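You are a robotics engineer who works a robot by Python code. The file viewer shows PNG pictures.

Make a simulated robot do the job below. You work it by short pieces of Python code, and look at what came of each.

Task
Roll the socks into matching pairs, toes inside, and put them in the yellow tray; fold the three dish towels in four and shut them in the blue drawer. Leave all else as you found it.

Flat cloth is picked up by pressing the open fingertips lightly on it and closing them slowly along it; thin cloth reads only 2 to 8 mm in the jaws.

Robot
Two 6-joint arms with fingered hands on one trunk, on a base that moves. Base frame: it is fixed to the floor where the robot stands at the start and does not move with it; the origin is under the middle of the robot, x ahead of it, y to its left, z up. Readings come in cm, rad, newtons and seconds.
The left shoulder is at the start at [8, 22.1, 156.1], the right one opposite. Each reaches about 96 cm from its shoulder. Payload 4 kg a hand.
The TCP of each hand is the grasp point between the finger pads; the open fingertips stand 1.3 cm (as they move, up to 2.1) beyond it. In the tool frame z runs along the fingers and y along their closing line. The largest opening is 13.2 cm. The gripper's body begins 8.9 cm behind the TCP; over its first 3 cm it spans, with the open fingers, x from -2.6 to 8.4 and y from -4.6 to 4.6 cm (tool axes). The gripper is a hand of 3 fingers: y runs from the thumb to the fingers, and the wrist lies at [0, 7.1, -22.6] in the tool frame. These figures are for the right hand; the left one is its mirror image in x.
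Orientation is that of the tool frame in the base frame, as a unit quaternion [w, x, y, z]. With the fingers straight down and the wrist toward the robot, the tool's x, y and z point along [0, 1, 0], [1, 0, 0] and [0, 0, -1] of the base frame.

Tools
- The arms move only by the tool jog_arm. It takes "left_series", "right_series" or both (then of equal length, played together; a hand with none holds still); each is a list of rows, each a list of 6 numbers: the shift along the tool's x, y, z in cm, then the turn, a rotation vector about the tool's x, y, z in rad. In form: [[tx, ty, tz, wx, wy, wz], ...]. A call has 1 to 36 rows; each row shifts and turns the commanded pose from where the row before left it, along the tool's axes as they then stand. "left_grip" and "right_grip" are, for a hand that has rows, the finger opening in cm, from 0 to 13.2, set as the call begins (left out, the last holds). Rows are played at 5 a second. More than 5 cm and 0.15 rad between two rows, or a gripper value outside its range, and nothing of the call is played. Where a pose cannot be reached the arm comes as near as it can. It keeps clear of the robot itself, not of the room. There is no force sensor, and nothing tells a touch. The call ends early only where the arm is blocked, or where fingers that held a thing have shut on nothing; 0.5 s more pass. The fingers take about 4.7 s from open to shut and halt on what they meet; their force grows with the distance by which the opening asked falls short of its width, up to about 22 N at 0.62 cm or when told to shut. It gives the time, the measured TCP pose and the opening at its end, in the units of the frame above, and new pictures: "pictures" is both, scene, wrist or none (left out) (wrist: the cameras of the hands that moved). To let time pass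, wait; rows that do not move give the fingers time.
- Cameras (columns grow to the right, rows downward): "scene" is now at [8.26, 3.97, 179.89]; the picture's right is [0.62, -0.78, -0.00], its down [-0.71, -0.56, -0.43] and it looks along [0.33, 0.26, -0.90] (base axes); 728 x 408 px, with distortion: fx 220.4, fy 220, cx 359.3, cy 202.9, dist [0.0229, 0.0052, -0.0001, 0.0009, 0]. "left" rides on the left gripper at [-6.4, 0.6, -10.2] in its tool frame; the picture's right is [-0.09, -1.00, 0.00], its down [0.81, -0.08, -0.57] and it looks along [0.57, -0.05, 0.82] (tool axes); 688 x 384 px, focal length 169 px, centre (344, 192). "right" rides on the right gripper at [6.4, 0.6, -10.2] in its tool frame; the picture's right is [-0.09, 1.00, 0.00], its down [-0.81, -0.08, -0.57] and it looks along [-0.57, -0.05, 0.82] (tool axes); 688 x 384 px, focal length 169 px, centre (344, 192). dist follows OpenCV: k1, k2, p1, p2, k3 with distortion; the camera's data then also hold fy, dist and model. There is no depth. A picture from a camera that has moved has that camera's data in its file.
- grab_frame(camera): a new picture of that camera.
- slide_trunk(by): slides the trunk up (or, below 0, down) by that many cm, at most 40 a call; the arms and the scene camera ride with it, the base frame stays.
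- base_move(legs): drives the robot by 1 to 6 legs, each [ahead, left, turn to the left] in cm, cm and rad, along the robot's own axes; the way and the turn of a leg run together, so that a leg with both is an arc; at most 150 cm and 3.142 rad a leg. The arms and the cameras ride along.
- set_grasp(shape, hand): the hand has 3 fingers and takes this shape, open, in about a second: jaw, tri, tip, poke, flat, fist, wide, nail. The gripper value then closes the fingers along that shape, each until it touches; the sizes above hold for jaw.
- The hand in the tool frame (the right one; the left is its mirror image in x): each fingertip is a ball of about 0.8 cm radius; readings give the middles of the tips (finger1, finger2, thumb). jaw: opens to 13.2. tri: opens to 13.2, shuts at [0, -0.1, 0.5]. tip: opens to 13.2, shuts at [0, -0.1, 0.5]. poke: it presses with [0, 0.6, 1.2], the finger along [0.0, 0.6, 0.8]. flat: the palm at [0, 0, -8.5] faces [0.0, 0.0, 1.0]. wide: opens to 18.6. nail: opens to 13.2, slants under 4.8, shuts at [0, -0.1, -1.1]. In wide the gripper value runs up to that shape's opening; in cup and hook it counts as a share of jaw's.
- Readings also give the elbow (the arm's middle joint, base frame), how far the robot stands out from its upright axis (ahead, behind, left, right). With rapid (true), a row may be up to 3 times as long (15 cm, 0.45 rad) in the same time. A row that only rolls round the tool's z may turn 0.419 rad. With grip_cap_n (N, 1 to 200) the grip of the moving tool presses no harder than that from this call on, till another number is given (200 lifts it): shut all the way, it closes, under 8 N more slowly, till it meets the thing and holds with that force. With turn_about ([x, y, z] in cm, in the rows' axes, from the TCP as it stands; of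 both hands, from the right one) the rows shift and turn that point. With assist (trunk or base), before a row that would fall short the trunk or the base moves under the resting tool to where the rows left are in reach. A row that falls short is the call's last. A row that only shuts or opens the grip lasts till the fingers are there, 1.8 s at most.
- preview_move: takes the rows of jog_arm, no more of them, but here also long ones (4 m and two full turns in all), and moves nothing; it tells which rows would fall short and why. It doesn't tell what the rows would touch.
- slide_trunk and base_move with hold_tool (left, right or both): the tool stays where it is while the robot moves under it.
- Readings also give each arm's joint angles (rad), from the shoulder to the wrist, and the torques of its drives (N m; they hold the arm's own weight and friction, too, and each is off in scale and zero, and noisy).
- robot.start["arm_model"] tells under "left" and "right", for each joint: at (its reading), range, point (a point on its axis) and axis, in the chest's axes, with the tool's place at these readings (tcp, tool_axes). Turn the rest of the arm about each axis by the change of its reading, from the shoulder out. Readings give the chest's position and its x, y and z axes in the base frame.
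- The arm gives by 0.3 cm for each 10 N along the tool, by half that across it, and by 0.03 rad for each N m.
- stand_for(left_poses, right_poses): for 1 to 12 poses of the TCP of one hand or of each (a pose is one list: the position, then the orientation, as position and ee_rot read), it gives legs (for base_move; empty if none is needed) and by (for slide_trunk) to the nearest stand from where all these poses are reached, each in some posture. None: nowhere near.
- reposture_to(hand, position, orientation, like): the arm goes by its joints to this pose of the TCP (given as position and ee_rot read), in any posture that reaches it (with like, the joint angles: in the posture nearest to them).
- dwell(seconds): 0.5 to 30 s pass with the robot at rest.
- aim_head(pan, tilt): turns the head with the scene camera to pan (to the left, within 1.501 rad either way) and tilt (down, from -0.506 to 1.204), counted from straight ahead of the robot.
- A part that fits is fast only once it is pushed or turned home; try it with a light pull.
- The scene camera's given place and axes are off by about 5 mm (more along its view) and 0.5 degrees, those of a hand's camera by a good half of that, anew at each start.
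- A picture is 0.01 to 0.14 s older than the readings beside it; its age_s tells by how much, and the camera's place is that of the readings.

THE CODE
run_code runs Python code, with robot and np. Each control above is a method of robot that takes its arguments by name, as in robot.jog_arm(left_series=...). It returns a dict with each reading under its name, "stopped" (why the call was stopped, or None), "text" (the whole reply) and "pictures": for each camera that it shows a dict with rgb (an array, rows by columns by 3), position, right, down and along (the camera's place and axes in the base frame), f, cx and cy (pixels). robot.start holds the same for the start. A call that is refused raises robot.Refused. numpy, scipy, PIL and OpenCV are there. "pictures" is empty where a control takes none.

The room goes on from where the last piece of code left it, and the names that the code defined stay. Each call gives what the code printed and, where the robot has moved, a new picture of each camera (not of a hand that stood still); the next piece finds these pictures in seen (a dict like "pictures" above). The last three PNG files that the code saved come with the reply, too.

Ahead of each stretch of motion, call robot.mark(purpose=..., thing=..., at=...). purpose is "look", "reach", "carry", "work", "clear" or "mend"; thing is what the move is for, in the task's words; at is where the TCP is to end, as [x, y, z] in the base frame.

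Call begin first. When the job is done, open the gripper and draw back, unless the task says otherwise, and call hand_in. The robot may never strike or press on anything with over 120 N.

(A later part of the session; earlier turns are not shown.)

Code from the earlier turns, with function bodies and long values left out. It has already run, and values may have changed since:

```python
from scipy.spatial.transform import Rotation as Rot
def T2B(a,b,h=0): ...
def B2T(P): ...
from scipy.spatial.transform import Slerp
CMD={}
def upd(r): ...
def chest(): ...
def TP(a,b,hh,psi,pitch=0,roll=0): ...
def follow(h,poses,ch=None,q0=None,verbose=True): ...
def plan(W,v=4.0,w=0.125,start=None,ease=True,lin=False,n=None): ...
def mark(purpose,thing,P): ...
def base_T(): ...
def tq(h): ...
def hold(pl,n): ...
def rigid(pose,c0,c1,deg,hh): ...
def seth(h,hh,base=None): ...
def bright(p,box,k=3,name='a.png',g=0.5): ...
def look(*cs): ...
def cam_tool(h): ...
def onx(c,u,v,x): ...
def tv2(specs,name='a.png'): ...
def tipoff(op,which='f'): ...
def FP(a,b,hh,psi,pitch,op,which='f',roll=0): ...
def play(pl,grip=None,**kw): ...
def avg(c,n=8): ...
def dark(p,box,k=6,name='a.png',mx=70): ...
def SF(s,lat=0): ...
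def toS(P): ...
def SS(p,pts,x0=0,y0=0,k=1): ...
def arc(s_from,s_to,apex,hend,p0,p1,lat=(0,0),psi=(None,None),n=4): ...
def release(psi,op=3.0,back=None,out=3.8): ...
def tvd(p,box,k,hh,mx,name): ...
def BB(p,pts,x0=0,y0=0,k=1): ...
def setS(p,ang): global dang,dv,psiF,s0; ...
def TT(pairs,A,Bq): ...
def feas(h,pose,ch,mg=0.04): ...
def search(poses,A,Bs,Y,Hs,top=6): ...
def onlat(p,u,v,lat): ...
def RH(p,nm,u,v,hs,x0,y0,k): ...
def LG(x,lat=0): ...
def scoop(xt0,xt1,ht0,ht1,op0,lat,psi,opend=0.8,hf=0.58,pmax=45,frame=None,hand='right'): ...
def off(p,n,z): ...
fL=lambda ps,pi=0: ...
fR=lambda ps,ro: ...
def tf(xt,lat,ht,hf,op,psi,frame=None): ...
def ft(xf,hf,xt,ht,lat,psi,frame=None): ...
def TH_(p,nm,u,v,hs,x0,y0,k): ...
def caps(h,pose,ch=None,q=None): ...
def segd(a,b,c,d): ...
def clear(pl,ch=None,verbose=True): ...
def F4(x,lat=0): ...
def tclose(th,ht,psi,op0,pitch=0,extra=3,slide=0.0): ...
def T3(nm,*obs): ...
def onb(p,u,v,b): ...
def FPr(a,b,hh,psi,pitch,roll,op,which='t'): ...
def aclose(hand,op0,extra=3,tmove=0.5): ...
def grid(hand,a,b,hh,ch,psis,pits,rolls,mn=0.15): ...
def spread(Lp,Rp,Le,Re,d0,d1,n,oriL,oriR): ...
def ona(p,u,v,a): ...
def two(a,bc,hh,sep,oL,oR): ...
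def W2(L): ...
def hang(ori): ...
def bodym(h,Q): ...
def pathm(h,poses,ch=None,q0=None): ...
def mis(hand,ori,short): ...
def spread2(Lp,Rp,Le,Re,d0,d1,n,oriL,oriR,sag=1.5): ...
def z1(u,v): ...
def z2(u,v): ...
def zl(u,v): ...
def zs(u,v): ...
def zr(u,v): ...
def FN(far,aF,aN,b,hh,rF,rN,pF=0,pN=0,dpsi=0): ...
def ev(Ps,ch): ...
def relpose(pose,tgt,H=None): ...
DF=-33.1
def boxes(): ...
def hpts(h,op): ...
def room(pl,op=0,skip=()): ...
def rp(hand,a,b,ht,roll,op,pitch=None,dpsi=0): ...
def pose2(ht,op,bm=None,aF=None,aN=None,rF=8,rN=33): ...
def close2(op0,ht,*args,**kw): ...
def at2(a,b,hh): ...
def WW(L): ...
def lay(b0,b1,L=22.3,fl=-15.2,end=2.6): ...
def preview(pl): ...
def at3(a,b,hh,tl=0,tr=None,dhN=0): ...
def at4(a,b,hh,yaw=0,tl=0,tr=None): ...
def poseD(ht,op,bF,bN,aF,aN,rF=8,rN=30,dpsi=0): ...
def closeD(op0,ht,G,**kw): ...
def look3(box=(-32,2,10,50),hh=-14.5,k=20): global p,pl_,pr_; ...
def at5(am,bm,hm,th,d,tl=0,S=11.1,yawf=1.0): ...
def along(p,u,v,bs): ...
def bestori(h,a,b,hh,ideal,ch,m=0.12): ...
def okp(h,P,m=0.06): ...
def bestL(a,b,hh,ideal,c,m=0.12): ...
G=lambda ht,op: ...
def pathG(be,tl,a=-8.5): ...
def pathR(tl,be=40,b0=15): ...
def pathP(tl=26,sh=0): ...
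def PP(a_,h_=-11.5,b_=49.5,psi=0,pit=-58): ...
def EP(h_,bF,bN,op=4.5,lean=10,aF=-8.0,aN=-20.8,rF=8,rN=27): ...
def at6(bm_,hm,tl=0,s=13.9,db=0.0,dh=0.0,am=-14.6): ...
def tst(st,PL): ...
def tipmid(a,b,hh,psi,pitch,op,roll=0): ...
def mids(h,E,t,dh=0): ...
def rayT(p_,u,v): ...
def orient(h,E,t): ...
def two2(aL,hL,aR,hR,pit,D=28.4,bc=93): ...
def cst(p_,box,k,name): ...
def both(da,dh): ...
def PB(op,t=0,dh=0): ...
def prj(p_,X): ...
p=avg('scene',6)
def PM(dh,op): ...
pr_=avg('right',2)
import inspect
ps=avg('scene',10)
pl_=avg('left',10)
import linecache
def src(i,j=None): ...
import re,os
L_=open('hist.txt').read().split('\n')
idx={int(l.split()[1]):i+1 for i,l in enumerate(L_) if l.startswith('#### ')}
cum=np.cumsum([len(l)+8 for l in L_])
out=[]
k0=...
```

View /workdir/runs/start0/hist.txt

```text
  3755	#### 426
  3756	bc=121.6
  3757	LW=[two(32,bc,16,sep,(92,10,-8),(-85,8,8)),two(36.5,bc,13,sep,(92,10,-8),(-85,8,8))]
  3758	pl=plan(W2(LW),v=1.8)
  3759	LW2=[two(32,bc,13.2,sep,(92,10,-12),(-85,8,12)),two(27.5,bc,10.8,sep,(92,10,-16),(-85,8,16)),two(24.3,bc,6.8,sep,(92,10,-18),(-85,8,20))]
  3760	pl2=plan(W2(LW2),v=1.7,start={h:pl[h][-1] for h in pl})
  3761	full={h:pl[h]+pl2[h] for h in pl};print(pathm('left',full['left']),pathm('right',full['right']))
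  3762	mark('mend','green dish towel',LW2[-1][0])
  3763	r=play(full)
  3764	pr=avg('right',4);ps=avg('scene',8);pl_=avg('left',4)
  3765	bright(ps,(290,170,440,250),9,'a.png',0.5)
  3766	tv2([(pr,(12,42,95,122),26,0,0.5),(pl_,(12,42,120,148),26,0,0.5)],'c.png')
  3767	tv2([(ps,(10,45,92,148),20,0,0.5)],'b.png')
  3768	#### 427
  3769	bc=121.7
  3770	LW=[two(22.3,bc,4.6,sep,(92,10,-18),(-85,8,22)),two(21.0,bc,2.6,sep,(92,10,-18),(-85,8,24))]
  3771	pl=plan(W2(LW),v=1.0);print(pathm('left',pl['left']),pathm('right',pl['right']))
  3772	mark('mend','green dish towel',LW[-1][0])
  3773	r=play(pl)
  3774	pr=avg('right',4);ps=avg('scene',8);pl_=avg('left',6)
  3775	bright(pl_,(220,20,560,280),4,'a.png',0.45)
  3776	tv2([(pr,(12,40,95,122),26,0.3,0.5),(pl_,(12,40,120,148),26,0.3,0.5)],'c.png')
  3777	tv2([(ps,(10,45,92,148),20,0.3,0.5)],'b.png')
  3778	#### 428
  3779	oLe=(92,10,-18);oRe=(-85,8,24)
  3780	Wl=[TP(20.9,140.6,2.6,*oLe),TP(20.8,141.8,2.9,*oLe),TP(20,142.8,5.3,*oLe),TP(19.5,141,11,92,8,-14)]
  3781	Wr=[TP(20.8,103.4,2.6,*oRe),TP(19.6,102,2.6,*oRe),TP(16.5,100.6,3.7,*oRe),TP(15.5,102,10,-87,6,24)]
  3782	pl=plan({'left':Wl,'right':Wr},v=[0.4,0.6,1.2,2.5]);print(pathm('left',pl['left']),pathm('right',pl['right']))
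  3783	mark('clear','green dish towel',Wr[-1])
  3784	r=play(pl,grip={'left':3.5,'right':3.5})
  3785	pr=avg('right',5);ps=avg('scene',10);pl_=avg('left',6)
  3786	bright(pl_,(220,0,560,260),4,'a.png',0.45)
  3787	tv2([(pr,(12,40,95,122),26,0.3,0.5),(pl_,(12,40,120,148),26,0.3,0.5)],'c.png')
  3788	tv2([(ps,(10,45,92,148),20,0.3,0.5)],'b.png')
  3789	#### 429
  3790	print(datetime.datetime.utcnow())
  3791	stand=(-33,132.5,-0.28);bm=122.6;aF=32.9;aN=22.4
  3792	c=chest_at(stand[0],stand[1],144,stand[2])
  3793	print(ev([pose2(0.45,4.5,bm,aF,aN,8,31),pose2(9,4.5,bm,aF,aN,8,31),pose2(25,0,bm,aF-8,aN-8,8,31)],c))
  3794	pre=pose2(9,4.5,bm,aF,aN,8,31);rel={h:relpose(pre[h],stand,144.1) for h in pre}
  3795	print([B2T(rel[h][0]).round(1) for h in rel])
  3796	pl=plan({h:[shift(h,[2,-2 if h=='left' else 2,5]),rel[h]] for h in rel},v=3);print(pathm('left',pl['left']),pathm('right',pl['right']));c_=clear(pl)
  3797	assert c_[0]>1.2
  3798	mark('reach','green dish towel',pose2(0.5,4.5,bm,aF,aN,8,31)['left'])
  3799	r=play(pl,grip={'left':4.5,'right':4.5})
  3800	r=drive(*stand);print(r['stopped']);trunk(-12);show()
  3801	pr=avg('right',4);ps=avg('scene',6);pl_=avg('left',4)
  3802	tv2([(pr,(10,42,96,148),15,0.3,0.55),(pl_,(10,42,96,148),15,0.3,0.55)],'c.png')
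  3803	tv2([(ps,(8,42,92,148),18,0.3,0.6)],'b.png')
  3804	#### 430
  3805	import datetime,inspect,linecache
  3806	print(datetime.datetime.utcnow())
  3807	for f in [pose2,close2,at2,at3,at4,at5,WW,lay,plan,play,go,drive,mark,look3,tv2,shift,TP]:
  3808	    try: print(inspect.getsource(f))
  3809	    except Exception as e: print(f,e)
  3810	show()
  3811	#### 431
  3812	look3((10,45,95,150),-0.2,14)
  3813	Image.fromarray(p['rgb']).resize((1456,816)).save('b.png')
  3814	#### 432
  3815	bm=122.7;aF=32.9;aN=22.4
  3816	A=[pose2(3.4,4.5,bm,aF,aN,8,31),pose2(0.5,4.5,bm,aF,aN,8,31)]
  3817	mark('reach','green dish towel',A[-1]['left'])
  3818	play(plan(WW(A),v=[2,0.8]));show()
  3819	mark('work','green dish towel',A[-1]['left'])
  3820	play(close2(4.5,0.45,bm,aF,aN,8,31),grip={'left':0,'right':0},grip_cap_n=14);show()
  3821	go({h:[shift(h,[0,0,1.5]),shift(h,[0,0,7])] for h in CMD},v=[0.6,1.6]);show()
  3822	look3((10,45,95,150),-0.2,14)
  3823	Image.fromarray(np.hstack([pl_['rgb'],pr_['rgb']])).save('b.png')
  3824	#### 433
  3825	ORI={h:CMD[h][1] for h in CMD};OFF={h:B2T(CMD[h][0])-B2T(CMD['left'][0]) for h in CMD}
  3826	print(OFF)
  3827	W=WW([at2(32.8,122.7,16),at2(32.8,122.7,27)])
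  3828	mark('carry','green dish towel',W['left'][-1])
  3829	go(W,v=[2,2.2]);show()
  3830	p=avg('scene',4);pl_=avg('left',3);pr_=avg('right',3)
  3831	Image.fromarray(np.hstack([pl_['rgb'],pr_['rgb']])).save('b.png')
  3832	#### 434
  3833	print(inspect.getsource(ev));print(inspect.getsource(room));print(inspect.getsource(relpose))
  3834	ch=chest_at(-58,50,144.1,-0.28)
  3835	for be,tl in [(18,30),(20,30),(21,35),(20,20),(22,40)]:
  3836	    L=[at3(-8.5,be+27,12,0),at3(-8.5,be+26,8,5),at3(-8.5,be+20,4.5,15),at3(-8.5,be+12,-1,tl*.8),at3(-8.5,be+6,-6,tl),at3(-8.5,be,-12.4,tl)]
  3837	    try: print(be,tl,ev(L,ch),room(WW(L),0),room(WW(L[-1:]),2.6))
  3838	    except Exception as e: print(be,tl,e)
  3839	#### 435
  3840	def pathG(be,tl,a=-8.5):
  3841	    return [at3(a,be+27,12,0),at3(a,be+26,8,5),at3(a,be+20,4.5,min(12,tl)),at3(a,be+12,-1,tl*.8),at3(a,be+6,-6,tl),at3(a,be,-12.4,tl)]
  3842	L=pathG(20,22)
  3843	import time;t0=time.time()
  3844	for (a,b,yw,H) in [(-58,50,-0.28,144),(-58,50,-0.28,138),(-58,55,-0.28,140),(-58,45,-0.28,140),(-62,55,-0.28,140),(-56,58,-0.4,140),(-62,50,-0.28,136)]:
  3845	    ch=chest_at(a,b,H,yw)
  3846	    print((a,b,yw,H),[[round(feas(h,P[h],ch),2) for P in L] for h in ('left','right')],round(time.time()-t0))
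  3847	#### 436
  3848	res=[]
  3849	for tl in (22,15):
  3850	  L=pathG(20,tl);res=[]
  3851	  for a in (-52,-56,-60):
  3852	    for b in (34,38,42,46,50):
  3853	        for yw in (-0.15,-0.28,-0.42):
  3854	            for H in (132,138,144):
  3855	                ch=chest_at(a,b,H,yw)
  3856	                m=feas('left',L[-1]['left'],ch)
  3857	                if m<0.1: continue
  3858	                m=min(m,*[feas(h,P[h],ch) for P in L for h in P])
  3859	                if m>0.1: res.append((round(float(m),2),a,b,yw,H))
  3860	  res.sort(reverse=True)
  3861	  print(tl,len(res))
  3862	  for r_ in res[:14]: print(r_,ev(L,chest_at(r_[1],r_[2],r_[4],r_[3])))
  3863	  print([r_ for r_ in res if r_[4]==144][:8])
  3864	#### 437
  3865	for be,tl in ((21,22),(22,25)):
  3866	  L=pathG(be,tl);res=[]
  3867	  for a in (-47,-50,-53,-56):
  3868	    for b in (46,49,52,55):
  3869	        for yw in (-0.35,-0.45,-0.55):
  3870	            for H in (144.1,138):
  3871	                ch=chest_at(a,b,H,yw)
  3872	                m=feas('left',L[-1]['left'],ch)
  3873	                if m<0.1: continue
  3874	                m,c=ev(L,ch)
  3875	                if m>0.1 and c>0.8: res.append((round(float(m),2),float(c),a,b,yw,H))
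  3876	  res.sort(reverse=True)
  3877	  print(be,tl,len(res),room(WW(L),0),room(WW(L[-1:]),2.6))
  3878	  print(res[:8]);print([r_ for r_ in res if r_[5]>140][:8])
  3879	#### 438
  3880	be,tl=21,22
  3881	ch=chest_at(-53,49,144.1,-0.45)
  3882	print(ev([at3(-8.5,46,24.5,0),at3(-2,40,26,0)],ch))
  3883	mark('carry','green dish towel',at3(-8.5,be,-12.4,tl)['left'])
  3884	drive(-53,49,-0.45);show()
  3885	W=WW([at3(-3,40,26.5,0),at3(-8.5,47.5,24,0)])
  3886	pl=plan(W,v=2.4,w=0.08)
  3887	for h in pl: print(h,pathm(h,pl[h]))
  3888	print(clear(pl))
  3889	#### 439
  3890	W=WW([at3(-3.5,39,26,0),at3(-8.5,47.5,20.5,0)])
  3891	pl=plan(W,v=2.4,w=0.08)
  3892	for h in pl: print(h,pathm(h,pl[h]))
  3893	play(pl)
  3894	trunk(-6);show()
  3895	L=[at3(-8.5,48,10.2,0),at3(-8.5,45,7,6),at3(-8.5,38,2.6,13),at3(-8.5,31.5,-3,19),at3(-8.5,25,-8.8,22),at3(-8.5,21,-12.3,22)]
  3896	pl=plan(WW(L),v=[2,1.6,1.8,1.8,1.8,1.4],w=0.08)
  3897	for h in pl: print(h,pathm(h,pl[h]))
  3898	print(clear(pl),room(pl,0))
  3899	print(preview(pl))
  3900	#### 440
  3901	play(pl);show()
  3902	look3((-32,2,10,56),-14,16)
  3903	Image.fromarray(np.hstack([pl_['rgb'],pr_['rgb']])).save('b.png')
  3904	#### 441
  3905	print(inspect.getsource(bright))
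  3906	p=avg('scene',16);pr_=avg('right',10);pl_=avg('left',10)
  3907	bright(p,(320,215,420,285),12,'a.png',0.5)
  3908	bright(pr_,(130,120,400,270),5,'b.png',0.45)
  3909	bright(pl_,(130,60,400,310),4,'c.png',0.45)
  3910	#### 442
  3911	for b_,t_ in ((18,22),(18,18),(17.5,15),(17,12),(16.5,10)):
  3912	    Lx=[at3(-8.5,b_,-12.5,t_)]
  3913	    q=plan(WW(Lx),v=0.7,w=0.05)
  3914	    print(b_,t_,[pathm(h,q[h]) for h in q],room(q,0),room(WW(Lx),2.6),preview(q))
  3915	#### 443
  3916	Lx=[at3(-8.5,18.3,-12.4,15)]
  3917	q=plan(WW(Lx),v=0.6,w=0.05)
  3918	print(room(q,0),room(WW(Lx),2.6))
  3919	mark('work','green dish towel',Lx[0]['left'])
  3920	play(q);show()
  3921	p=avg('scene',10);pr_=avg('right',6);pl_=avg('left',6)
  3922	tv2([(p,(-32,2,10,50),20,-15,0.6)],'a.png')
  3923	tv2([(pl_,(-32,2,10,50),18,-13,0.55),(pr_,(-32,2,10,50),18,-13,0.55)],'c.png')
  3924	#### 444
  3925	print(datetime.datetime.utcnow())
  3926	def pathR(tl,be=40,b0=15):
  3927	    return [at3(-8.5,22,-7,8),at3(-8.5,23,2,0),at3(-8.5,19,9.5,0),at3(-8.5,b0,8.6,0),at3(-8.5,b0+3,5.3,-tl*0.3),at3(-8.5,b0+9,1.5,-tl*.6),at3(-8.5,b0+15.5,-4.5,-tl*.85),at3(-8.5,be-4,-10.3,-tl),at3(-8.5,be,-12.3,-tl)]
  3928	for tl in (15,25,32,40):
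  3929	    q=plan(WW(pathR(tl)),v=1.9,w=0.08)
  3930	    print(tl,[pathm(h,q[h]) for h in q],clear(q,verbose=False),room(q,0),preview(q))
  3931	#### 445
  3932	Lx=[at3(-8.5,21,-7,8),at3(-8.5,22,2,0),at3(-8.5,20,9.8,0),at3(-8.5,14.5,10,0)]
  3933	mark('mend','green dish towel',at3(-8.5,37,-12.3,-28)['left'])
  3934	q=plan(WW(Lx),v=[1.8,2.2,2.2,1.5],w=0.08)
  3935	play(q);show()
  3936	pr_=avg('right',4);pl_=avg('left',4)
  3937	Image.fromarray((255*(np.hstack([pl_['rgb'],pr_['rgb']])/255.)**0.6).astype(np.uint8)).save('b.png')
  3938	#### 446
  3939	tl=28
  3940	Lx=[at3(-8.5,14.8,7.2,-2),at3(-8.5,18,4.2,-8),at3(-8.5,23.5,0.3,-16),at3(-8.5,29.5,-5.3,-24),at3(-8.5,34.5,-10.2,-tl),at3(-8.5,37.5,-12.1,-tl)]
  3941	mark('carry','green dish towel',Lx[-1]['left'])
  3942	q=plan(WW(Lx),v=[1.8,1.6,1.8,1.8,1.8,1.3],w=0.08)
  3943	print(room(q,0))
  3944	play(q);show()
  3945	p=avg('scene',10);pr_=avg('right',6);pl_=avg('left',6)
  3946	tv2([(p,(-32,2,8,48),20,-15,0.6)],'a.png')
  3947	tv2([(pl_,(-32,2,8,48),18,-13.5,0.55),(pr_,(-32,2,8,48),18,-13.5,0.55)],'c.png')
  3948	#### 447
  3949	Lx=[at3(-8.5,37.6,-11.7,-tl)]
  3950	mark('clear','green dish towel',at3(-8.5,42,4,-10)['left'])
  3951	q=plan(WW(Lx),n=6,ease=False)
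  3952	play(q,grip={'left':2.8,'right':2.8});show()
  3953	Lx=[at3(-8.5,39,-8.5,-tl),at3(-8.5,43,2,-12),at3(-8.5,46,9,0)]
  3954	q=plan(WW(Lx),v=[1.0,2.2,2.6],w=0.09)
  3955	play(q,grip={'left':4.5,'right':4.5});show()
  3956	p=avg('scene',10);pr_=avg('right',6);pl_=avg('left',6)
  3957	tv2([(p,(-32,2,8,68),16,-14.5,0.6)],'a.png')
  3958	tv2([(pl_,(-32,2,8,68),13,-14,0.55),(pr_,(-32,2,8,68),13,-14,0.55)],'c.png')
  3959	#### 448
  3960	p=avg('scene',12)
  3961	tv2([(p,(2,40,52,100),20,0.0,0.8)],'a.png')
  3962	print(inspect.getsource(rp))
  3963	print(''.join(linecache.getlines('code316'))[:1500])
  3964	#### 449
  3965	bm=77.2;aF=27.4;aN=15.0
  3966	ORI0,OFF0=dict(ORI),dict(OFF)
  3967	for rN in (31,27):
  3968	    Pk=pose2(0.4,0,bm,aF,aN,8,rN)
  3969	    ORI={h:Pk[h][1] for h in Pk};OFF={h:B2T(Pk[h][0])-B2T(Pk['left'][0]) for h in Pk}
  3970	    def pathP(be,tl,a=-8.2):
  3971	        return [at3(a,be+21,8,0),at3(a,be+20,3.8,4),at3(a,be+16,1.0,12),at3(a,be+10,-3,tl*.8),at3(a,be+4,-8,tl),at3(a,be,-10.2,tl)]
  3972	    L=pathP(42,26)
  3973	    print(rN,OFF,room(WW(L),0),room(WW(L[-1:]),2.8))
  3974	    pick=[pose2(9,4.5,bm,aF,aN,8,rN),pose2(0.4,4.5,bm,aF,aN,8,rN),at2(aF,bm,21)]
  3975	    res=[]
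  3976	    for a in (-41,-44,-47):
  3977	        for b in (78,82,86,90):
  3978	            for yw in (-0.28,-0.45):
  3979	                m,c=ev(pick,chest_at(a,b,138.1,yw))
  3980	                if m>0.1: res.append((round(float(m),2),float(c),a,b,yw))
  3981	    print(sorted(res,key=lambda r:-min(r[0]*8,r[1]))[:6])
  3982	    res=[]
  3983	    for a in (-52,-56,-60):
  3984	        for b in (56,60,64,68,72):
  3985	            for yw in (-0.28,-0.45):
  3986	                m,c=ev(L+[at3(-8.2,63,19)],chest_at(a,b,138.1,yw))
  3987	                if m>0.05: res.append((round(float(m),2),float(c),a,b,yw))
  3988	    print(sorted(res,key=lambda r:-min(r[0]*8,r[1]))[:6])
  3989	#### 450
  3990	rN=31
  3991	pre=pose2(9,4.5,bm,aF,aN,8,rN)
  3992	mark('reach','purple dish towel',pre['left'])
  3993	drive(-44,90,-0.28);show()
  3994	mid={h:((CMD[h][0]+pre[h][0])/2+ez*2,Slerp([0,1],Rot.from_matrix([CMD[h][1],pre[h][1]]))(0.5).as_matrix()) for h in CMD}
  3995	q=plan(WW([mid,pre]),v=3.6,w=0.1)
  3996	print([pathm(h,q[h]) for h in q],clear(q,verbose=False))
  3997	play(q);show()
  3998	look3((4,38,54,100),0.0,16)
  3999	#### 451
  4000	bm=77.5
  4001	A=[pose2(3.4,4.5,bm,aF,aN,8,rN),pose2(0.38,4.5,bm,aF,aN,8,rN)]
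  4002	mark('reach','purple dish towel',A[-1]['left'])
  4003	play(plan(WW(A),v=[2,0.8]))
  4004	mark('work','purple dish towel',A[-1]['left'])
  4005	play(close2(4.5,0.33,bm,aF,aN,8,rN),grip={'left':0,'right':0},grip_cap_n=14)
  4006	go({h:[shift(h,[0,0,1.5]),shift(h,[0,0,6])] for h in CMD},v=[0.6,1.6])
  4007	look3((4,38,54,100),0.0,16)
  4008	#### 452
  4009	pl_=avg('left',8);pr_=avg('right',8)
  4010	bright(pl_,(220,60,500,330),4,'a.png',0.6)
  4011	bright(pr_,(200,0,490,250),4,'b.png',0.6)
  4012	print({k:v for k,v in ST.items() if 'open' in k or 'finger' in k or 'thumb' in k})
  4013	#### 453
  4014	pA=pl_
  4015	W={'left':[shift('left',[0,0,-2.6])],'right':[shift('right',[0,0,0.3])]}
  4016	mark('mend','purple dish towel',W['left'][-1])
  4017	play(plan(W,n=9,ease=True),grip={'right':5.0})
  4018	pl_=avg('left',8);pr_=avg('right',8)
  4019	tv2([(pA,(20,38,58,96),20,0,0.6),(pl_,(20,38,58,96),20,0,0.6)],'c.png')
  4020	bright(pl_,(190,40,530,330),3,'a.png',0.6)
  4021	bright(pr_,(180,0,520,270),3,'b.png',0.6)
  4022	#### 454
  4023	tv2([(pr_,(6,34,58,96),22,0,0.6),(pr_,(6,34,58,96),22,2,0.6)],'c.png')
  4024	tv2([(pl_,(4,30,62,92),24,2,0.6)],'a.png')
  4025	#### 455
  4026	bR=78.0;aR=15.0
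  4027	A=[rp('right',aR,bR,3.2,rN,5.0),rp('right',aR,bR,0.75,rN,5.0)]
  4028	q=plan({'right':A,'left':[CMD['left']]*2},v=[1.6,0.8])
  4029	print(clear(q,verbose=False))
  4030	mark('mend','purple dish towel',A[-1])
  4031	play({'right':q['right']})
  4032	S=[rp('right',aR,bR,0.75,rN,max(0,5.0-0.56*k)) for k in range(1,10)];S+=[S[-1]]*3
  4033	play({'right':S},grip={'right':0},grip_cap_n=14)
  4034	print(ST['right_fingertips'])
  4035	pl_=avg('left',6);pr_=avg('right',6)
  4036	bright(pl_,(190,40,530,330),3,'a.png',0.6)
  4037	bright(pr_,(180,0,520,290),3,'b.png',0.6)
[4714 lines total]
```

View /workdir/runs/start0/hist.txt

```text
  4038	#### 456
  4039	ORI={h:CMD[h][1] for h in CMD};OFF={h:B2T(CMD[h][0])-B2T(CMD['left'][0]) for h in CMD}
  4040	print(OFF)
  4041	OFF['right']=OFF['right']+np.array([0,0,0.6])
  4042	W=WW([at2(27.3,77.5,8),at2(27.3,77.5,21.5)])
  4043	mark('carry','purple dish towel',W['left'][-1])
  4044	go(W,v=[1.2,2.0])
  4045	p=avg('scene',6);pl_=avg('left',6);pr_=avg('right',6)
  4046	bright(pl_,(190,40,530,330),3,'a.png',0.6)
  4047	bright(pr_,(180,0,520,290),3,'b.png',0.6)
  4048	bright(p,(290,110,420,210),8,'c.png',0.7)
  4049	#### 457
  4050	S_=12.78;d_=2.2;am=-14.5
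  4051	def pathP(tl=26,sh=0):
  4052	    K=[(61.8,7,90,0),(61.5,3.2,90,0),(59,0.5,100,6),(54,-3,120,14),(47.5,-7.6,145,tl*0.9),(42.8,-9.8,168,tl)]
  4053	    return [at5(am,b+sh,h,th,d_,t,S_) for b,h,th,t in K]
  4054	L=pathP();top=at5(am,61,17.5,90,d_,0,S_)
  4055	print(room(WW(L),0),room(WW(L[-1:]),3))
  4056	print([np.round(B2T(L[-1][h][0]),1) for h in L[-1]])
  4057	res=[]
  4058	for a in (-52,-56,-60):
  4059	    for b in (62,66,70):
  4060	        for yw in (-0.28,-0.38,-0.48):
  4061	            m,c=ev(L+[top],chest_at(a,b,138.1,yw))
  4062	            if m>0.05: res.append((round(float(m),2),float(c),a,b,yw))
  4063	print(sorted(res,key=lambda r:-min(r[0]*8,r[1]))[:8])
  4064	#### 458
  4065	mark('carry','purple dish towel',L[-1]['left'])
  4066	drive(-56,67.5,-0.3)
  4067	W=WW([at5(-2,59,19.5,90,d_,0,S_),at5(-13,61.3,16.5,90,d_,0,S_),L[0]])
  4068	q=plan(W,v=[2.6,2.4,2.0],w=0.08)
  4069	print([pathm(h,q[h]) for h in q],clear(q,verbose=False),room(q,0))
  4070	play(q)
  4071	p=avg('scene',6);pl_=avg('left',6);pr_=avg('right',6)
  4072	Image.fromarray((255*(np.hstack([pl_['rgb'],pr_['rgb']])/255.)**0.6).astype(np.uint8)).save('b.png')
  4073	tv2([(pl_,(-32,2,30,70),18,-13.5,0.55),(pr_,(-32,2,30,70),18,-13.5,0.55)],'c.png')
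  4074	#### 459
  4075	q=plan(WW(L[1:]),v=[1.8,1.5,1.7,1.7,1.3],w=0.08)
  4076	print([pathm(h,q[h]) for h in q],clear(q,verbose=False),room(q,0))
  4077	play(q)
  4078	p=avg('scene',8);pl_=avg('left',6);pr_=avg('right',6)
  4079	Image.fromarray((255*(np.hstack([pl_['rgb'],pr_['rgb']])/255.)**0.55).astype(np.uint8)).save('b.png')
  4080	tv2([(pl_,(-32,2,30,70),18,-11.5,0.55),(pr_,(-32,2,30,70),18,-11.5,0.55)],'c.png')
  4081	tv2([(p,(-32,2,30,70),20,-12,0.55)],'a.png')
  4082	#### 460
  4083	pl_=avg('left',12);pr_=avg('right',12)
  4084	bright(pr_,(180,0,400,260),4,'b.png',0.42)
  4085	bright(pl_,(200,100,420,330),4,'a.png',0.45)
  4086	#### 461
  4087	up=[at5(am,48,-7,145,d_,20,S_),at5(am,54,-1.5,115,d_,8,S_),at5(am,58.3,3.0,90,d_,0,S_)]
  4088	mark('mend','purple dish towel',at5(am,46.5,-9.6,168,d_,26,S_)['left'])
  4089	q=plan(WW(up),v=[1.6,1.8,1.4],w=0.09);print([pathm(h,q[h]) for h in q],room(q,0))
  4090	play(q)
  4091	p=avg('scene',8);pl_=avg('left',6);pr_=avg('right',6)
  4092	bright(pr_,(220,0,460,280),3,'b.png',0.5)
  4093	bright(pl_,(220,80,460,330),3,'a.png',0.5)
  4094	bright(p,(310,180,420,280),8,'c.png',0.6)
  4095	#### 462
  4096	dn=[at5(am,58,0.8,92,d_,2,S_),at5(am,56,-1.8,105,d_,9,S_),at5(am,52.3,-5.4,128,d_,18,S_),at5(am,48.7,-8.5,152,d_,25,S_),at5(am,46.7,-9.6,166,d_,27,S_)]
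  4097	q=plan(WW(dn),v=[1.3,1.4,1.5,1.4,1.0],w=0.08);print([pathm(h,q[h]) for h in q],room(q,0))
  4098	play(q)
  4099	p=avg('scene',8);pl_=avg('left',8);pr_=avg('right',8)
  4100	bright(pr_,(180,0,400,260),4,'b.png',0.42)
  4101	bright(pl_,(200,100,420,330),4,'a.png',0.45)
  4102	tv2([(pl_,(-32,2,34,70),16,-12.5,0.55),(pr_,(-32,2,34,70),16,-12.5,0.55),(p,(-32,2,34,70),16,-12.5,0.55)],'c.png')
  4103	#### 463
  4104	mark('clear','purple dish towel',at5(am,42,9,168,d_,0,S_)['left'])
  4105	q=plan(WW([at5(am,45.7,-9.7,168,d_,27,S_)]),n=3,ease=False);play(q)
  4106	q=plan(WW([at5(am,45.5,-9.3,168,d_,27,S_)]),n=6,ease=False);play(q,grip={'left':3,'right':3})
  4107	Lx=[at5(am,43.2,-8.3,168,d_,27,S_),at5(am,41,-5,168,d_,24,S_),at5(am,42,3,168,d_,12,S_),at5(am,44,9,168,d_,0,S_)]
  4108	q=plan(WW(Lx),v=[0.8,1.4,2.2,2.4],w=0.09);print([pathm(h,q[h]) for h in q],room(q,4),clear(q,verbose=False))
  4109	play(q,grip={'left':4.5,'right':4.5})
  4110	p=avg('scene',8);pl_=avg('left',8);pr_=avg('right',8)
  4111	tv2([(pl_,(-32,2,12,70),14,-12.5,0.55),(pr_,(-32,2,12,70),14,-12.5,0.55)],'c.png')
  4112	tv2([(p,(-32,2,12,70),16,-12.5,0.55)],'a.png')
  4113	#### 464
  4114	print(datetime.datetime.utcnow())
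  4115	print(inspect.getsource(Rdown));print(inspect.getsource(feas));print(inspect.getsource(follow));print(inspect.getsource(pathm))
  4116	ch=chest();res=[]
  4117	for b_ in (28,39,50):
  4118	  for psi in (-40,-20,0,20,40):
  4119	    for pit in (-76,-60,-48):
  4120	        for rl in (0,):
  4121	            ms=[feas('right',TP(a_,b_,-11.5,psi,pit,rl),ch) for a_ in (-39,-28,-14,1)]
  4122	            res.append((round(float(min(ms)),2),b_,psi,pit,rl,np.round(ms,2)))
  4123	res.sort(key=lambda r:-r[0])
  4124	for r_ in res[:10]:print(r_)
  4125	#### 465
  4126	def PP(a_,h_=-11.5,b_=49.5,psi=0,pit=-58): return TP(a_,b_,h_,psi,pit,0)
  4127	R0=CMD['right'][1];R1=PP(0)[1];sl=Slerp([0,1],Rot.from_matrix([R0,R1]))
  4128	Wr=[(T2B(-31,44,9.5),sl(0.4).as_matrix()),(T2B(-40,46,3),sl(0.8).as_matrix()),PP(-40.5,-6.5,48.5),PP(-37.5)]
  4129	Lend=TP(-6,72,16,80,0,-8)
  4130	sll=Slerp([0,1],Rot.from_matrix([CMD['left'][1],Lend[1]]))
  4131	Wl=[((1-t)*CMD['left'][0]+t*Lend[0],sll(t).as_matrix()) for t in (0.4,0.75,0.92,1.0)]
  4132	q=plan({'right':Wr,'left':Wl},v=[3.5,3.5,3,2],w=0.125)
  4133	print(len(q['right']),[pathm(h,q[h]) for h in q],clear(q,verbose=False),room(q,1),preview(q))
  4134	push=plan({'right':[PP(0.9)]},v=1.5,start={'right':PP(-37.5)})
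  4135	Q=follow('right',q['right'],verbose=False)
  4136	print(pathm('right',push['right'],q0=Q[-1]))
  4137	print(room({'right':[PP(0.9)]},0,skip=[(n,'panel') for n in ('tip','kn','th','cam','body','wrist')]+[(n,'floor') for n in ('tip','kn','th','cam','body','wrist')]))
  4138	#### 466
  4139	best=[]
  4140	for pit in (-58,-50):
  4141	 for p1,p2 in ((-10,-25),(-15,-35),(-5,-15),(-20,-40)):
  4142	  for bb in (36,42,47):
  4143	    Wr=[TP(-30,(45+bb)/2,4.5,-55,p1,18),TP(-38.5,bb,0.5,-22,p2,6),TP(-39.8,(bb+49.5*2)/3,-7,-4,pit+6,0),PP(-37.2,pit=pit)]
  4144	    qq=plan({'right':Wr},v=[3.5,3.2,3,2],w=0.125)
  4145	    m=pathm('right',qq['right']);best.append((m,pit,p1,p2,bb,room(qq,1)[0][1]))
  4146	best.sort(key=lambda r:-r[0][0])
  4147	for b_ in best[:8]:print(b_)
  4148	for P in [TP(-2,62,14,85,0,-8),TP(2,70,14,80,0,-8),TP(0,80,12,70,0,-8),TP(-4,72,10,70,0,-8)]:
  4149	    print(np.round(B2T(P[0])),pathm('left',plan({'left':[P]})['left']))
  4150	#### 467
  4151	pit=-56;bb=47
  4152	Wr=[TP(-30,46,4.5,-55,-20,18),TP(-38.5,bb,0.5,-22,-40,6),TP(-39.8,48.7,-7,-4,pit+6,0),PP(-37.2,-12,pit=pit)]
  4153	Lend=TP(-2,62,14,85,0,-8)
  4154	sll=Slerp([0,1],Rot.from_matrix([CMD['left'][1],Lend[1]]))
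  4155	Wl=[((1-t)*CMD['left'][0]+t*Lend[0],sll(t).as_matrix()) for t in (0.4,0.75,0.92,1.0)]
  4156	q=plan({'right':Wr,'left':Wl},v=[3.2,2.8,2.4,1.8],w=0.115)
  4157	print(len(q['right']),[pathm(h,q[h]) for h in q],clear(q,verbose=False),room(q,1))
  4158	print(room({'right':[PP(0.9,-12,pit=pit)]},0,skip=[(n,bx) for n in ('tip','kn','th','cam','body','wrist') for bx in ('panel','floor')]))
  4159	mark('reach','blue drawer',Wr[-1])
  4160	play(q,grip={'right':0,'left':6},grip_cap_n=200)
  4161	p=avg('scene',10);pr_=avg('right',6);pl_=avg('left',8)
  4162	tv2([(p,(-38,2,8,72),16,-11.5,0.6)],'a.png')
  4163	tv2([(pl_,(-32,2,30,70),22,-11.5,0.6)],'c.png')
  4164	#### 468
  4165	p=avg('scene',24);pl_=avg('left',16)
  4166	bright(p,(332,198,402,262),14,'a.png',0.8)
  4167	bright(pl_,(325,132,450,232),9,'b.png',0.9)
  4168	print(np.round(B2T(np.array(p['position'])),1),np.round(B2T(np.array(pl_['position'])),1))
  4169	#### 469
  4170	print(datetime.datetime.utcnow())
  4171	def EP(h_,bF,bN,op=4.5,lean=10,aF=-8.0,aN=-20.8,rF=8,rN=27):
  4172	    P={'left':rp('left',aF,bF,h_,rF,op),'right':rp('right',aN,bN,h_,rN,op)}
  4173	    out={}
  4174	    for h in P:
  4175	        c=T2B(*( (aF,bF,h_) if h=='left' else (aN,bN,h_)));Q=rod(ex,rad(lean))
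  4176	        out[h]=(c+Q@(P[h][0]-c),Q@P[h][1])
  4177	    return out
  4178	pre=EP(-3,43.2,44.4)
  4179	Wr=[TP(-39.8,48.7,-7,-4,-50,0),TP(-38.5,47,0.5,-22,-40,6),TP(-30,46,4,-58,-16,18),pre['right']]
  4180	sll=Slerp([0,1],Rot.from_matrix([CMD['left'][1],pre['left'][1]]))
  4181	Wl=[(T2B(*x),sll(t).as_matrix()) for x,t in (((-3,59,13),0.15),((-5.5,53,10),0.45),((-8,46,4),0.8))]+[pre['left']]
  4182	q=plan({'right':Wr,'left':Wl},v=[2.2,2.6,3,2.6],w=0.115)
  4183	print(len(q['right']),[pathm(h,q[h]) for h in q],clear(q,verbose=False),room(q,3),room(WW([EP(-11.3,43.2,44.4)]),4.5))
  4184	mark('mend','purple dish towel',pre['left'])
  4185	play(q,grip={'right':4.5,'left':4.5},grip_cap_n=14)
  4186	p=avg('scene',6);pr_=avg('right',10);pl_=avg('left',10)
  4187	tv2([(pl_,(-30,0,32,68),20,-11.5,0.55),(pr_,(-30,0,32,68),20,-11.5,0.55)],'c.png')
  4188	bright(pr_,(150,20,470,280),4,'b.png',0.5)
  4189	bright(pl_,(150,70,470,330),4,'a.png',0.5)
  4190	print(np.round(B2T(np.array(pl_['position'])),1),np.round(B2T(np.array(pr_['position'])),1))
  4191	#### 470
  4192	kw=dict(aF=-7.7,aN=-21.0)
  4193	A=[EP(-8,43.0,45.3,**kw),EP(-11.9,43.0,45.3,**kw)]
  4194	q=plan(WW(A),v=[1.6,0.8]);print(room(q,4.5),clear(q,verbose=False))
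  4195	mark('mend','purple dish towel',A[-1]['left'])
  4196	play(q)
  4197	S=[]
  4198	for k in range(1,10):
  4199	    op=max(0,4.5-0.56*k);t=1-op/4.5
  4200	    S.append(EP(-11.9-0.2*t,43.0+1.6*t,45.3+1.1*t,op=op,**kw))
  4201	S+=[S[-1]]*2
  4202	play(WW(S),grip={'left':0,'right':0},grip_cap_n=14)
  4203	print(ST['left_fingertips'],ST['right_fingertips'])
  4204	go({h:[shift(h,[0,0.8,3])] for h in CMD},v=0.7)
  4205	p=avg('scene',6);pr_=avg('right',8);pl_=avg('left',8)
  4206	bright(pr_,(150,0,470,280),3,'b.png',0.5)
  4207	bright(pl_,(170,70,490,350),3,'a.png',0.5)
  4208	#### 471
  4209	ORI={h:rod(ex,rad(-10))@CMD[h][1] for h in CMD}
  4210	def at6(bm_,hm,tl=0,s=13.9,db=0.0,dh=0.0,am=-14.6):
  4211	    out={}
  4212	    for h,sg in (('left',1),('right',-1)):
  4213	        X=np.array([am+sg*s/2,bm_+sg*db/2,hm+sg*dh/2]);yaw=np.arctan2(db,s)*0.6
  4214	        out[h]=(T2B(*X),rod(ez,yaw)@rod(ex,rad(tl))@ORI[h])
  4215	    return out
  4216	up=[at6(49.5,-3,8,13.7,-1.4,0.2),at6(55,4,3,13.9,-0.6,0.5),at6(58.5,10,0,14.1,0,0.6)]
  4217	q=plan(WW(up),v=[1.5,1.8,1.8],w=0.09);print([pathm(h,q[h]) for h in q],room(q,0))
  4218	play(q)
  4219	p=avg('scene',12);pl_=avg('left',8);pr_=avg('right',8)
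  4220	bright(pr_,(220,0,460,280),3,'b.png',0.55)
  4221	bright(pl_,(220,80,460,330),3,'a.png',0.55)
  4222	bright(p,(300,170,420,280),8,'c.png',0.7)
  4223	#### 472
  4224	K=[(60.3,7.2,0),(58.3,4.4,2),(53,2.4,7),(49.8,-0.2,11),(45.8,-4.2,18),(41.8,-8.3,24),(39.3,-10.6,26)]
  4225	dn=[at6(b_,h_,t_,14.0,-min(1.6,t_/14),0.6*(1-t_/26),am=-14.5-0.35*min(1,t_/11)) for b_,h_,t_ in K]
  4226	q=plan(WW(dn),v=[1.6,1.5,1.6,1.6,1.6,1.6,1.2],w=0.08);print([pathm(h,q[h]) for h in q],room(q,0))
  4227	mark('carry','purple dish towel',dn[-1]['left'])
  4228	play(q)
  4229	p=avg('scene',8);pl_=avg('left',8);pr_=avg('right',8)
  4230	bright(pr_,(180,0,400,260),4,'b.png',0.42)
  4231	bright(pl_,(200,100,420,330),4,'a.png',0.45)
  4232	tv2([(pl_,(-32,2,30,66),16,-12.5,0.55),(pr_,(-32,2,30,66),16,-12.5,0.55),(p,(-32,2,30,66),16,-12.5,0.55)],'c.png')
  4233	#### 473
  4234	K=[(61.3,7.2,0),(59.5,4.4,2),(54.4,2.4,6),(51.3,-0.2,10),(47.3,-4.2,15),(43.4,-8.3,19),(41.0,-10.7,20)]
  4235	dn=[at6(b_,h_,t_,14.0,-min(1.2,t_/14),0.6*(1-t_/20),am=-14.5-0.35*min(1,t_/10)) for b_,h_,t_ in K]
  4236	q=plan(WW(dn),v=[1.6,1.5,1.6,1.6,1.6,1.6,1.2],w=0.08);print([pathm(h,q[h]) for h in q],room(q,0))
  4237	mark('carry','purple dish towel',dn[-1]['left'])
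  4238	play(q)
  4239	p=avg('scene',8);pl_=avg('left',8);pr_=avg('right',8)
  4240	bright(pr_,(180,0,400,260),4,'b.png',0.42)
[4714 lines total]
```

```python
print(DF,base_T(),chest()[0][2])
preL=TP(-14.5,53.5,-2,90,0,-10)
best=[]
for Rend in [TP(-24,36,3,-80,10,25),TP(-25,37,2,-75,5,25),TP(-26,38,3,-70,0,25),TP(-24,34,4,-85,15,20)]:
    Wr=[TP(-39.8,48.7,-7,-4,-50,0),TP(-38.5,46,0.5,-22,-40,6),TP(-31,41,5,-55,-16,18),Rend]
    sll=Slerp([0,1],Rot.from_matrix([CMD['left'][1],preL[1]]))
    Wl=[(T2B(*x),sll(t).as_matrix()) for x,t in (((-4,61,13),0.15),((-8,58.5,10),0.45),((-13,55,4),0.8))]+[preL]
    q=plan({'right':Wr,'left':Wl},v=[2.2,2.6,3,2.6],w=0.115)
    print(len(q['right']),[pathm(h,q[h]) for h in q],clear(q,verbose=False),room(q,3))
```

```text
-33.1 (np.float64(-56.33693077508731), np.float64(67.64444050210646), -0.301) 138.13
18 [(-0.12, 1.3, 0.24), (0.26, 2.6, 0.05)] (np.float64(10.5), 13, 'wrist', 'cam') [('right', (2.3, 0, 'tip', 'panel')), ('left', (9.7, 17, 'kn', 'sideL'))]
17 [(-0.11, 1.2, 0.24), (0.26, 2.7, 0.05)] (np.float64(10.4), 13, 'wrist', 'cam') [('right', (2.3, 0, 'tip', 'panel')), ('left', (9.7, 16, 'kn', 'sideL'))]
16 [(-0.11, 1.3, 0.24), (0.26, 2.7, 0.06)] (np.float64(10.0), 13, 'wrist', 'cam') [('right', (2.3, 0, 'tip', 'panel')), ('left', (9.7, 15, 'kn', 'sideL'))]
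19 [(-0.17, 1.4, 0.24), (0.26, 2.7, 0.05)] (np.float64(10.7), 13, 'wrist', 'cam') [('right', (2.3, 0, 'tip', 'panel')), ('left', (9.7, 18, 'kn', 'sideL'))]
at 1553 s; pictures: none, as the robot has not moved
```

```python
for Wr in ([TP(-39.8,48.7,-7,-4,-50,0),TP(-38.5,47,0.5,-22,-40,6),TP(-30,46,4,-58,-16,18),TP(-24,40,3,-78,0,26)],
           [TP(-39.8,48.7,-7,-4,-50,0),TP(-38.5,47,0.5,-22,-40,6),TP(-30,44,4,-58,-18,18),TP(-23,38,2,-80,-2,26)],
           [TP(-39.8,48.7,-7,-4,-50,0),TP(-38.5,47,0.5,-22,-40,6),TP(-30,44,4,-58,-18,18),TP(-22,36,2,-85,5,26)]):
    q=plan({'right':Wr,'left':Wl},v=[2.2,2.6,3,2.6],w=0.115)
    print(len(q['right']),[pathm(h,q[h]) for h in q],clear(q,verbose=False),room(q,3));follow('right',q['right'])
```

```text
17 [(0.1, 1.7, 0.21), (0.26, 2.6, 0.05)] (np.float64(6.3), 14, 'wrist', 'cam') [('right', (2.3, 0, 'tip', 'panel')), ('left', (9.7, 16, 'kn', 'sideL'))]
right n 17 margins [0.4  0.3  0.16 2.02 0.1  1.71] maxstep 0.21 end [ 0.2  -0.31  2.12  0.84 -1.9   0.94] min|q6| 1.03
17 [(0.1, 1.7, 0.21), (0.26, 2.6, 0.05)] (np.float64(7.5), 13, 'body', 'cam') [('right', (2.3, 0, 'tip', 'panel')), ('left', (9.7, 16, 'kn', 'sideL'))]
right n 17 margins [0.4  0.3  0.15 2.06 0.1  1.71] maxstep 0.21 end [ 0.23 -0.28  2.08  0.81 -1.87  0.92] min|q6| 1.03
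18 [(0.07, 1.7, 0.21), (0.26, 2.6, 0.05)] (np.float64(7.8), 13, 'body', 'cam') [('right', (2.3, 0, 'tip', 'panel')), ('left', (9.7, 17, 'kn', 'sideL'))]
right n 18 margins [0.4  0.3  0.16 1.94 0.07 1.7 ] maxstep 0.21 end [ 0.32 -0.22  2.    0.92 -1.91  0.97] min|q6| 1.03
at 1553 s; pictures: none, as the robot has not moved
```

```python
Wr=[TP(-39.8,48.7,-7,-4,-50,0),TP(-38.5,47,0.5,-22,-40,6),TP(-30,44,4,-58,-18,18),TP(-23,38,2,-80,-2,26)]
q=plan({'right':Wr,'left':Wl},v=[2.2,2.6,3,2.6],w=0.115)
mark('mend','purple dish towel',preL)
play(q,grip={'right':3.0,'left':3.0},grip_cap_n=14)
p=avg('scene',6);pr_=avg('right',12);pl_=avg('left',12)
tv2([(pl_,(-30,0,36,68),22,-12.5,0.55),(pr_,(-30,0,36,68),22,-12.5,0.55)],'c.png')
bright(pr_,(130,40,370,240),5,'b.png',0.5)
bright(pl_,(200,60,480,330),4,'a.png',0.5)
print(np.round(B2T(np.array(pl_['position'])),1),np.round(B2T(np.array(pr_['position'])),1))
```

```text
right T [-23.01  37.96   1.98] err [-0.01 -0.04 -0.02] rot 0.005 open 3.04 tips h [2.08 1.06 1.52]
left T [-14.55  53.57  -1.92] err [-0.04  0.07  0.08] rot 0.007 open 3.07 tips h [-2.19 -2.65 -2.26]
[-10.   54.    9.2] [-21.6  37.9  14. ]
at 1557 s; pictures: scene, right, left, c.png, b.png, a.png
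```

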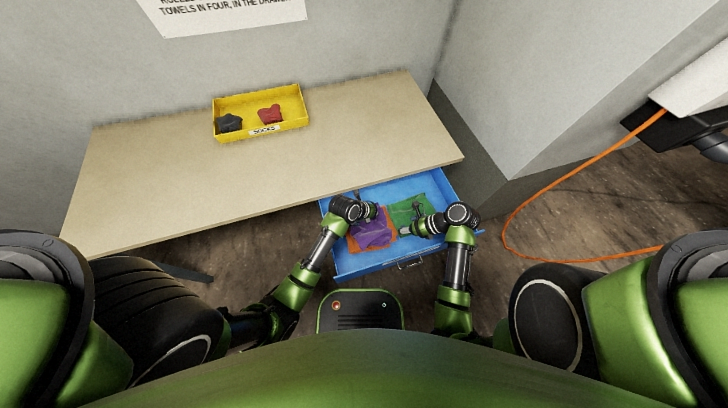

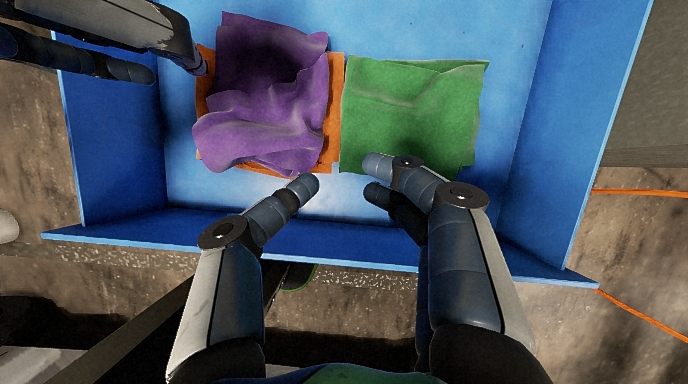

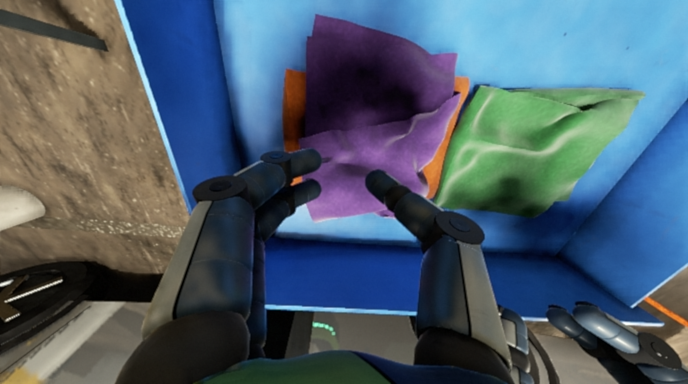

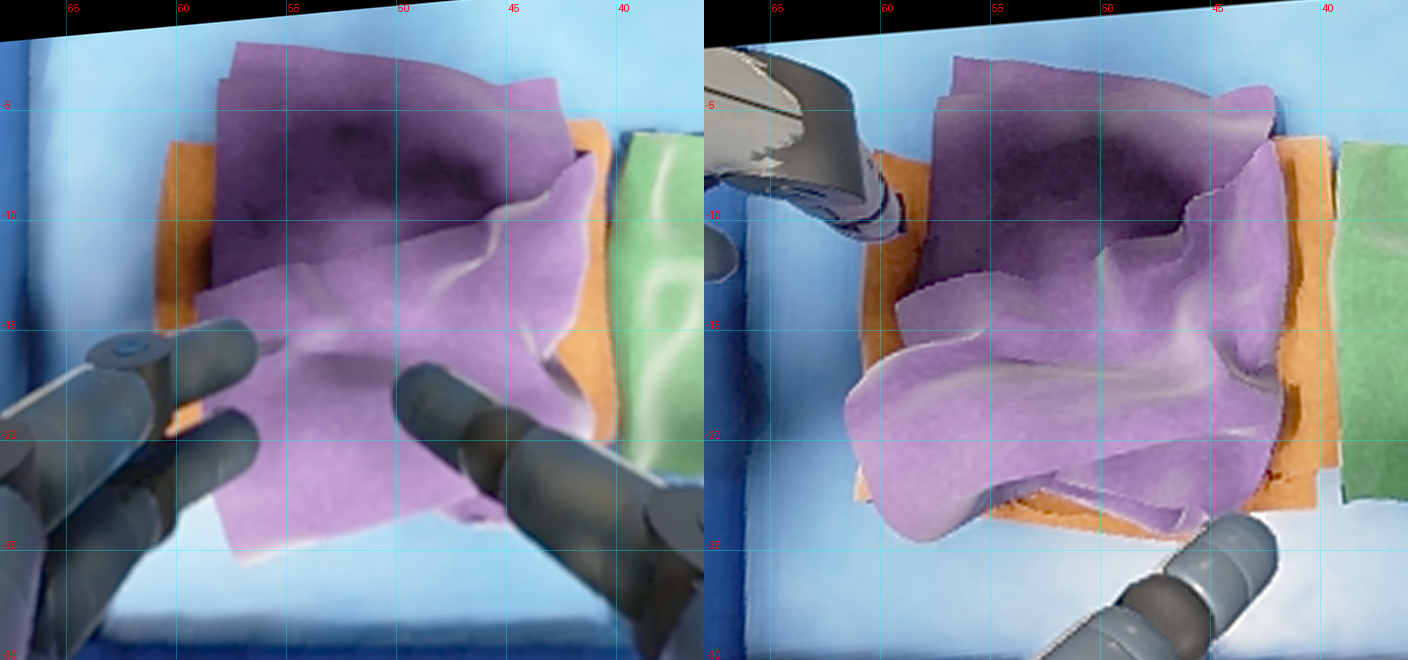

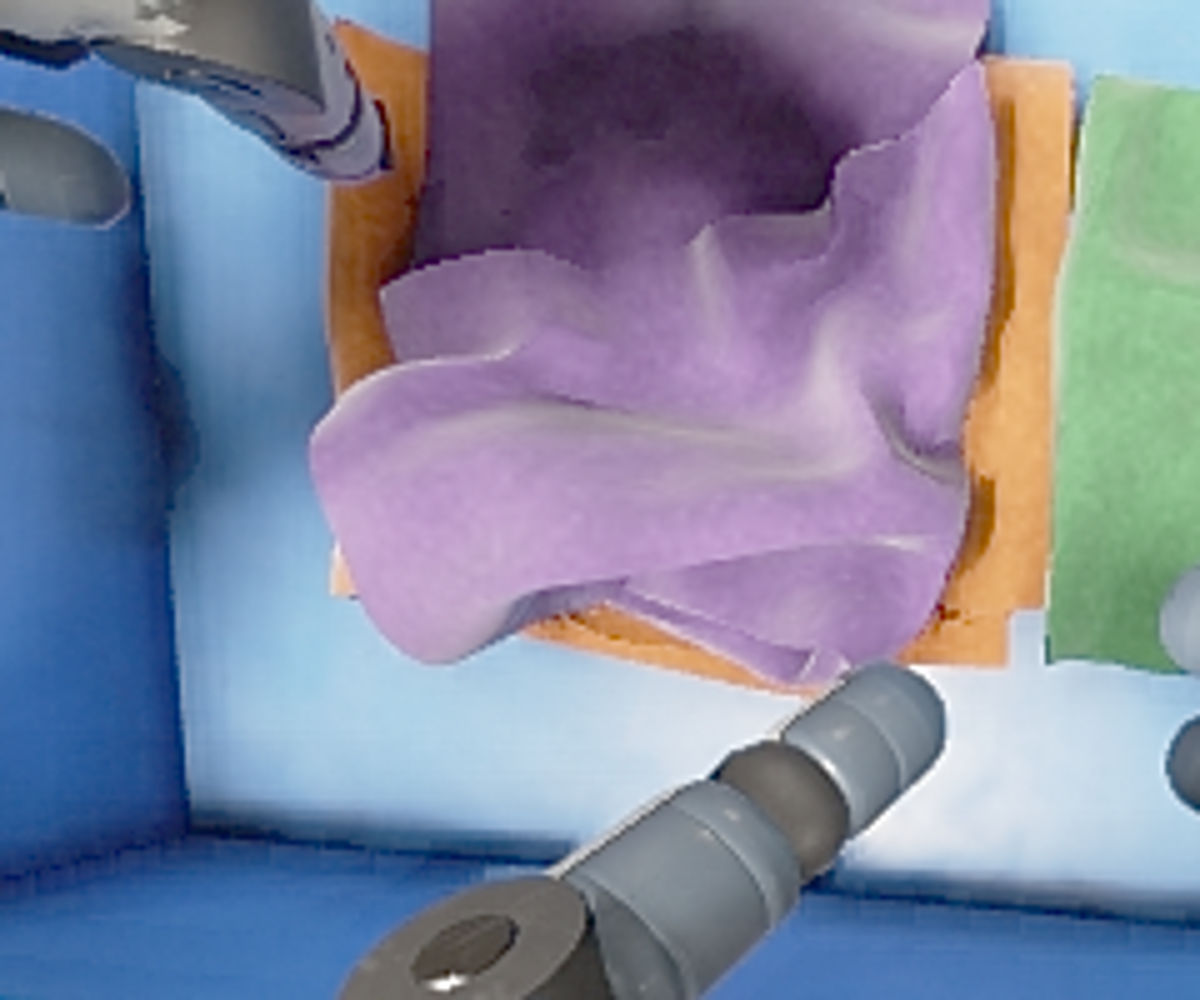

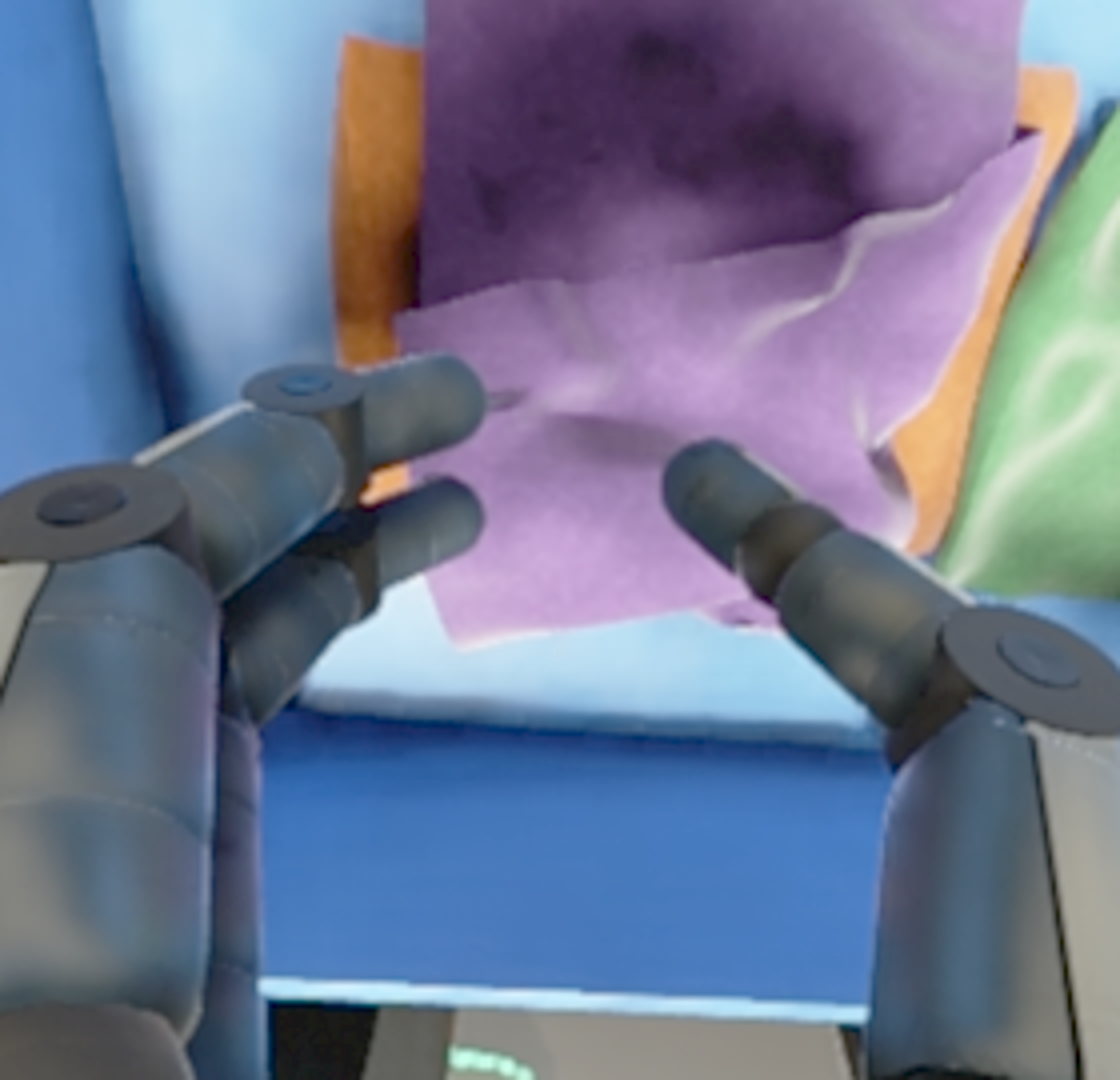

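```python
def rb(x,y): return (pr_,130+x/5,40+y/5)
def la(x,y): return (pl_,200+x/4,60+y/4)
c1=T3('corner',rb(381,291),la(394,316))
T3('arch top',rb(520,250),la(540,281))
T3('kink',rb(708,226),la(750,335))
T3('kink edge',rb(708,226),la(740,258))
T3('k2',rb(845,153),la(860,222))
T3('valley',rb(515,350),la(525,396))
T3('far corner',(pr_,222.5,11),(pl_,315.5,14))
T3('far corner2',(pr_,216.5,26),(pl_,307,37))
T3('orange fl',rb(337,20),la(345,38))
T3('orange fr',rb(1072,64),la(1075,70))
T3('crease far',rb(980,62),la(1040,130))
bright(pr_,(185,60,285,140),12,'b.png',0.45);bright(pl_,(280,105,400,185),10,'a.png',0.6)
```

```text
corner [-13.7  59.3 -12.8] [0.18 0.18]
arch top [-12.3  54.9 -12.4] [0.25 0.25]
kink [-12.5  48.6  -9.9] [0.24 0.24]
kink edge [-11.2  49.2 -11.9] [0.39 0.39]
k2 [ -9.5  45.7 -11.8] [0.15 0.15]
valley [-15.4  54.9 -11.8] [0.07 0.07]
far corner [ -1.5  57.5 -13.9] [0.11 0.11]
far corner2 [ -3.4  58.4 -13.9] [0.17 0.17]
orange fl [ -6.6  60.4 -12.9] [0.14 0.14]
orange fr [ -5.2  39.6 -14.3] [0.07 0.07]
crease far [ -7.1  41.9 -11.2] [0.05 0.05]
at 1557 s; pictures: b.png, a.png
```

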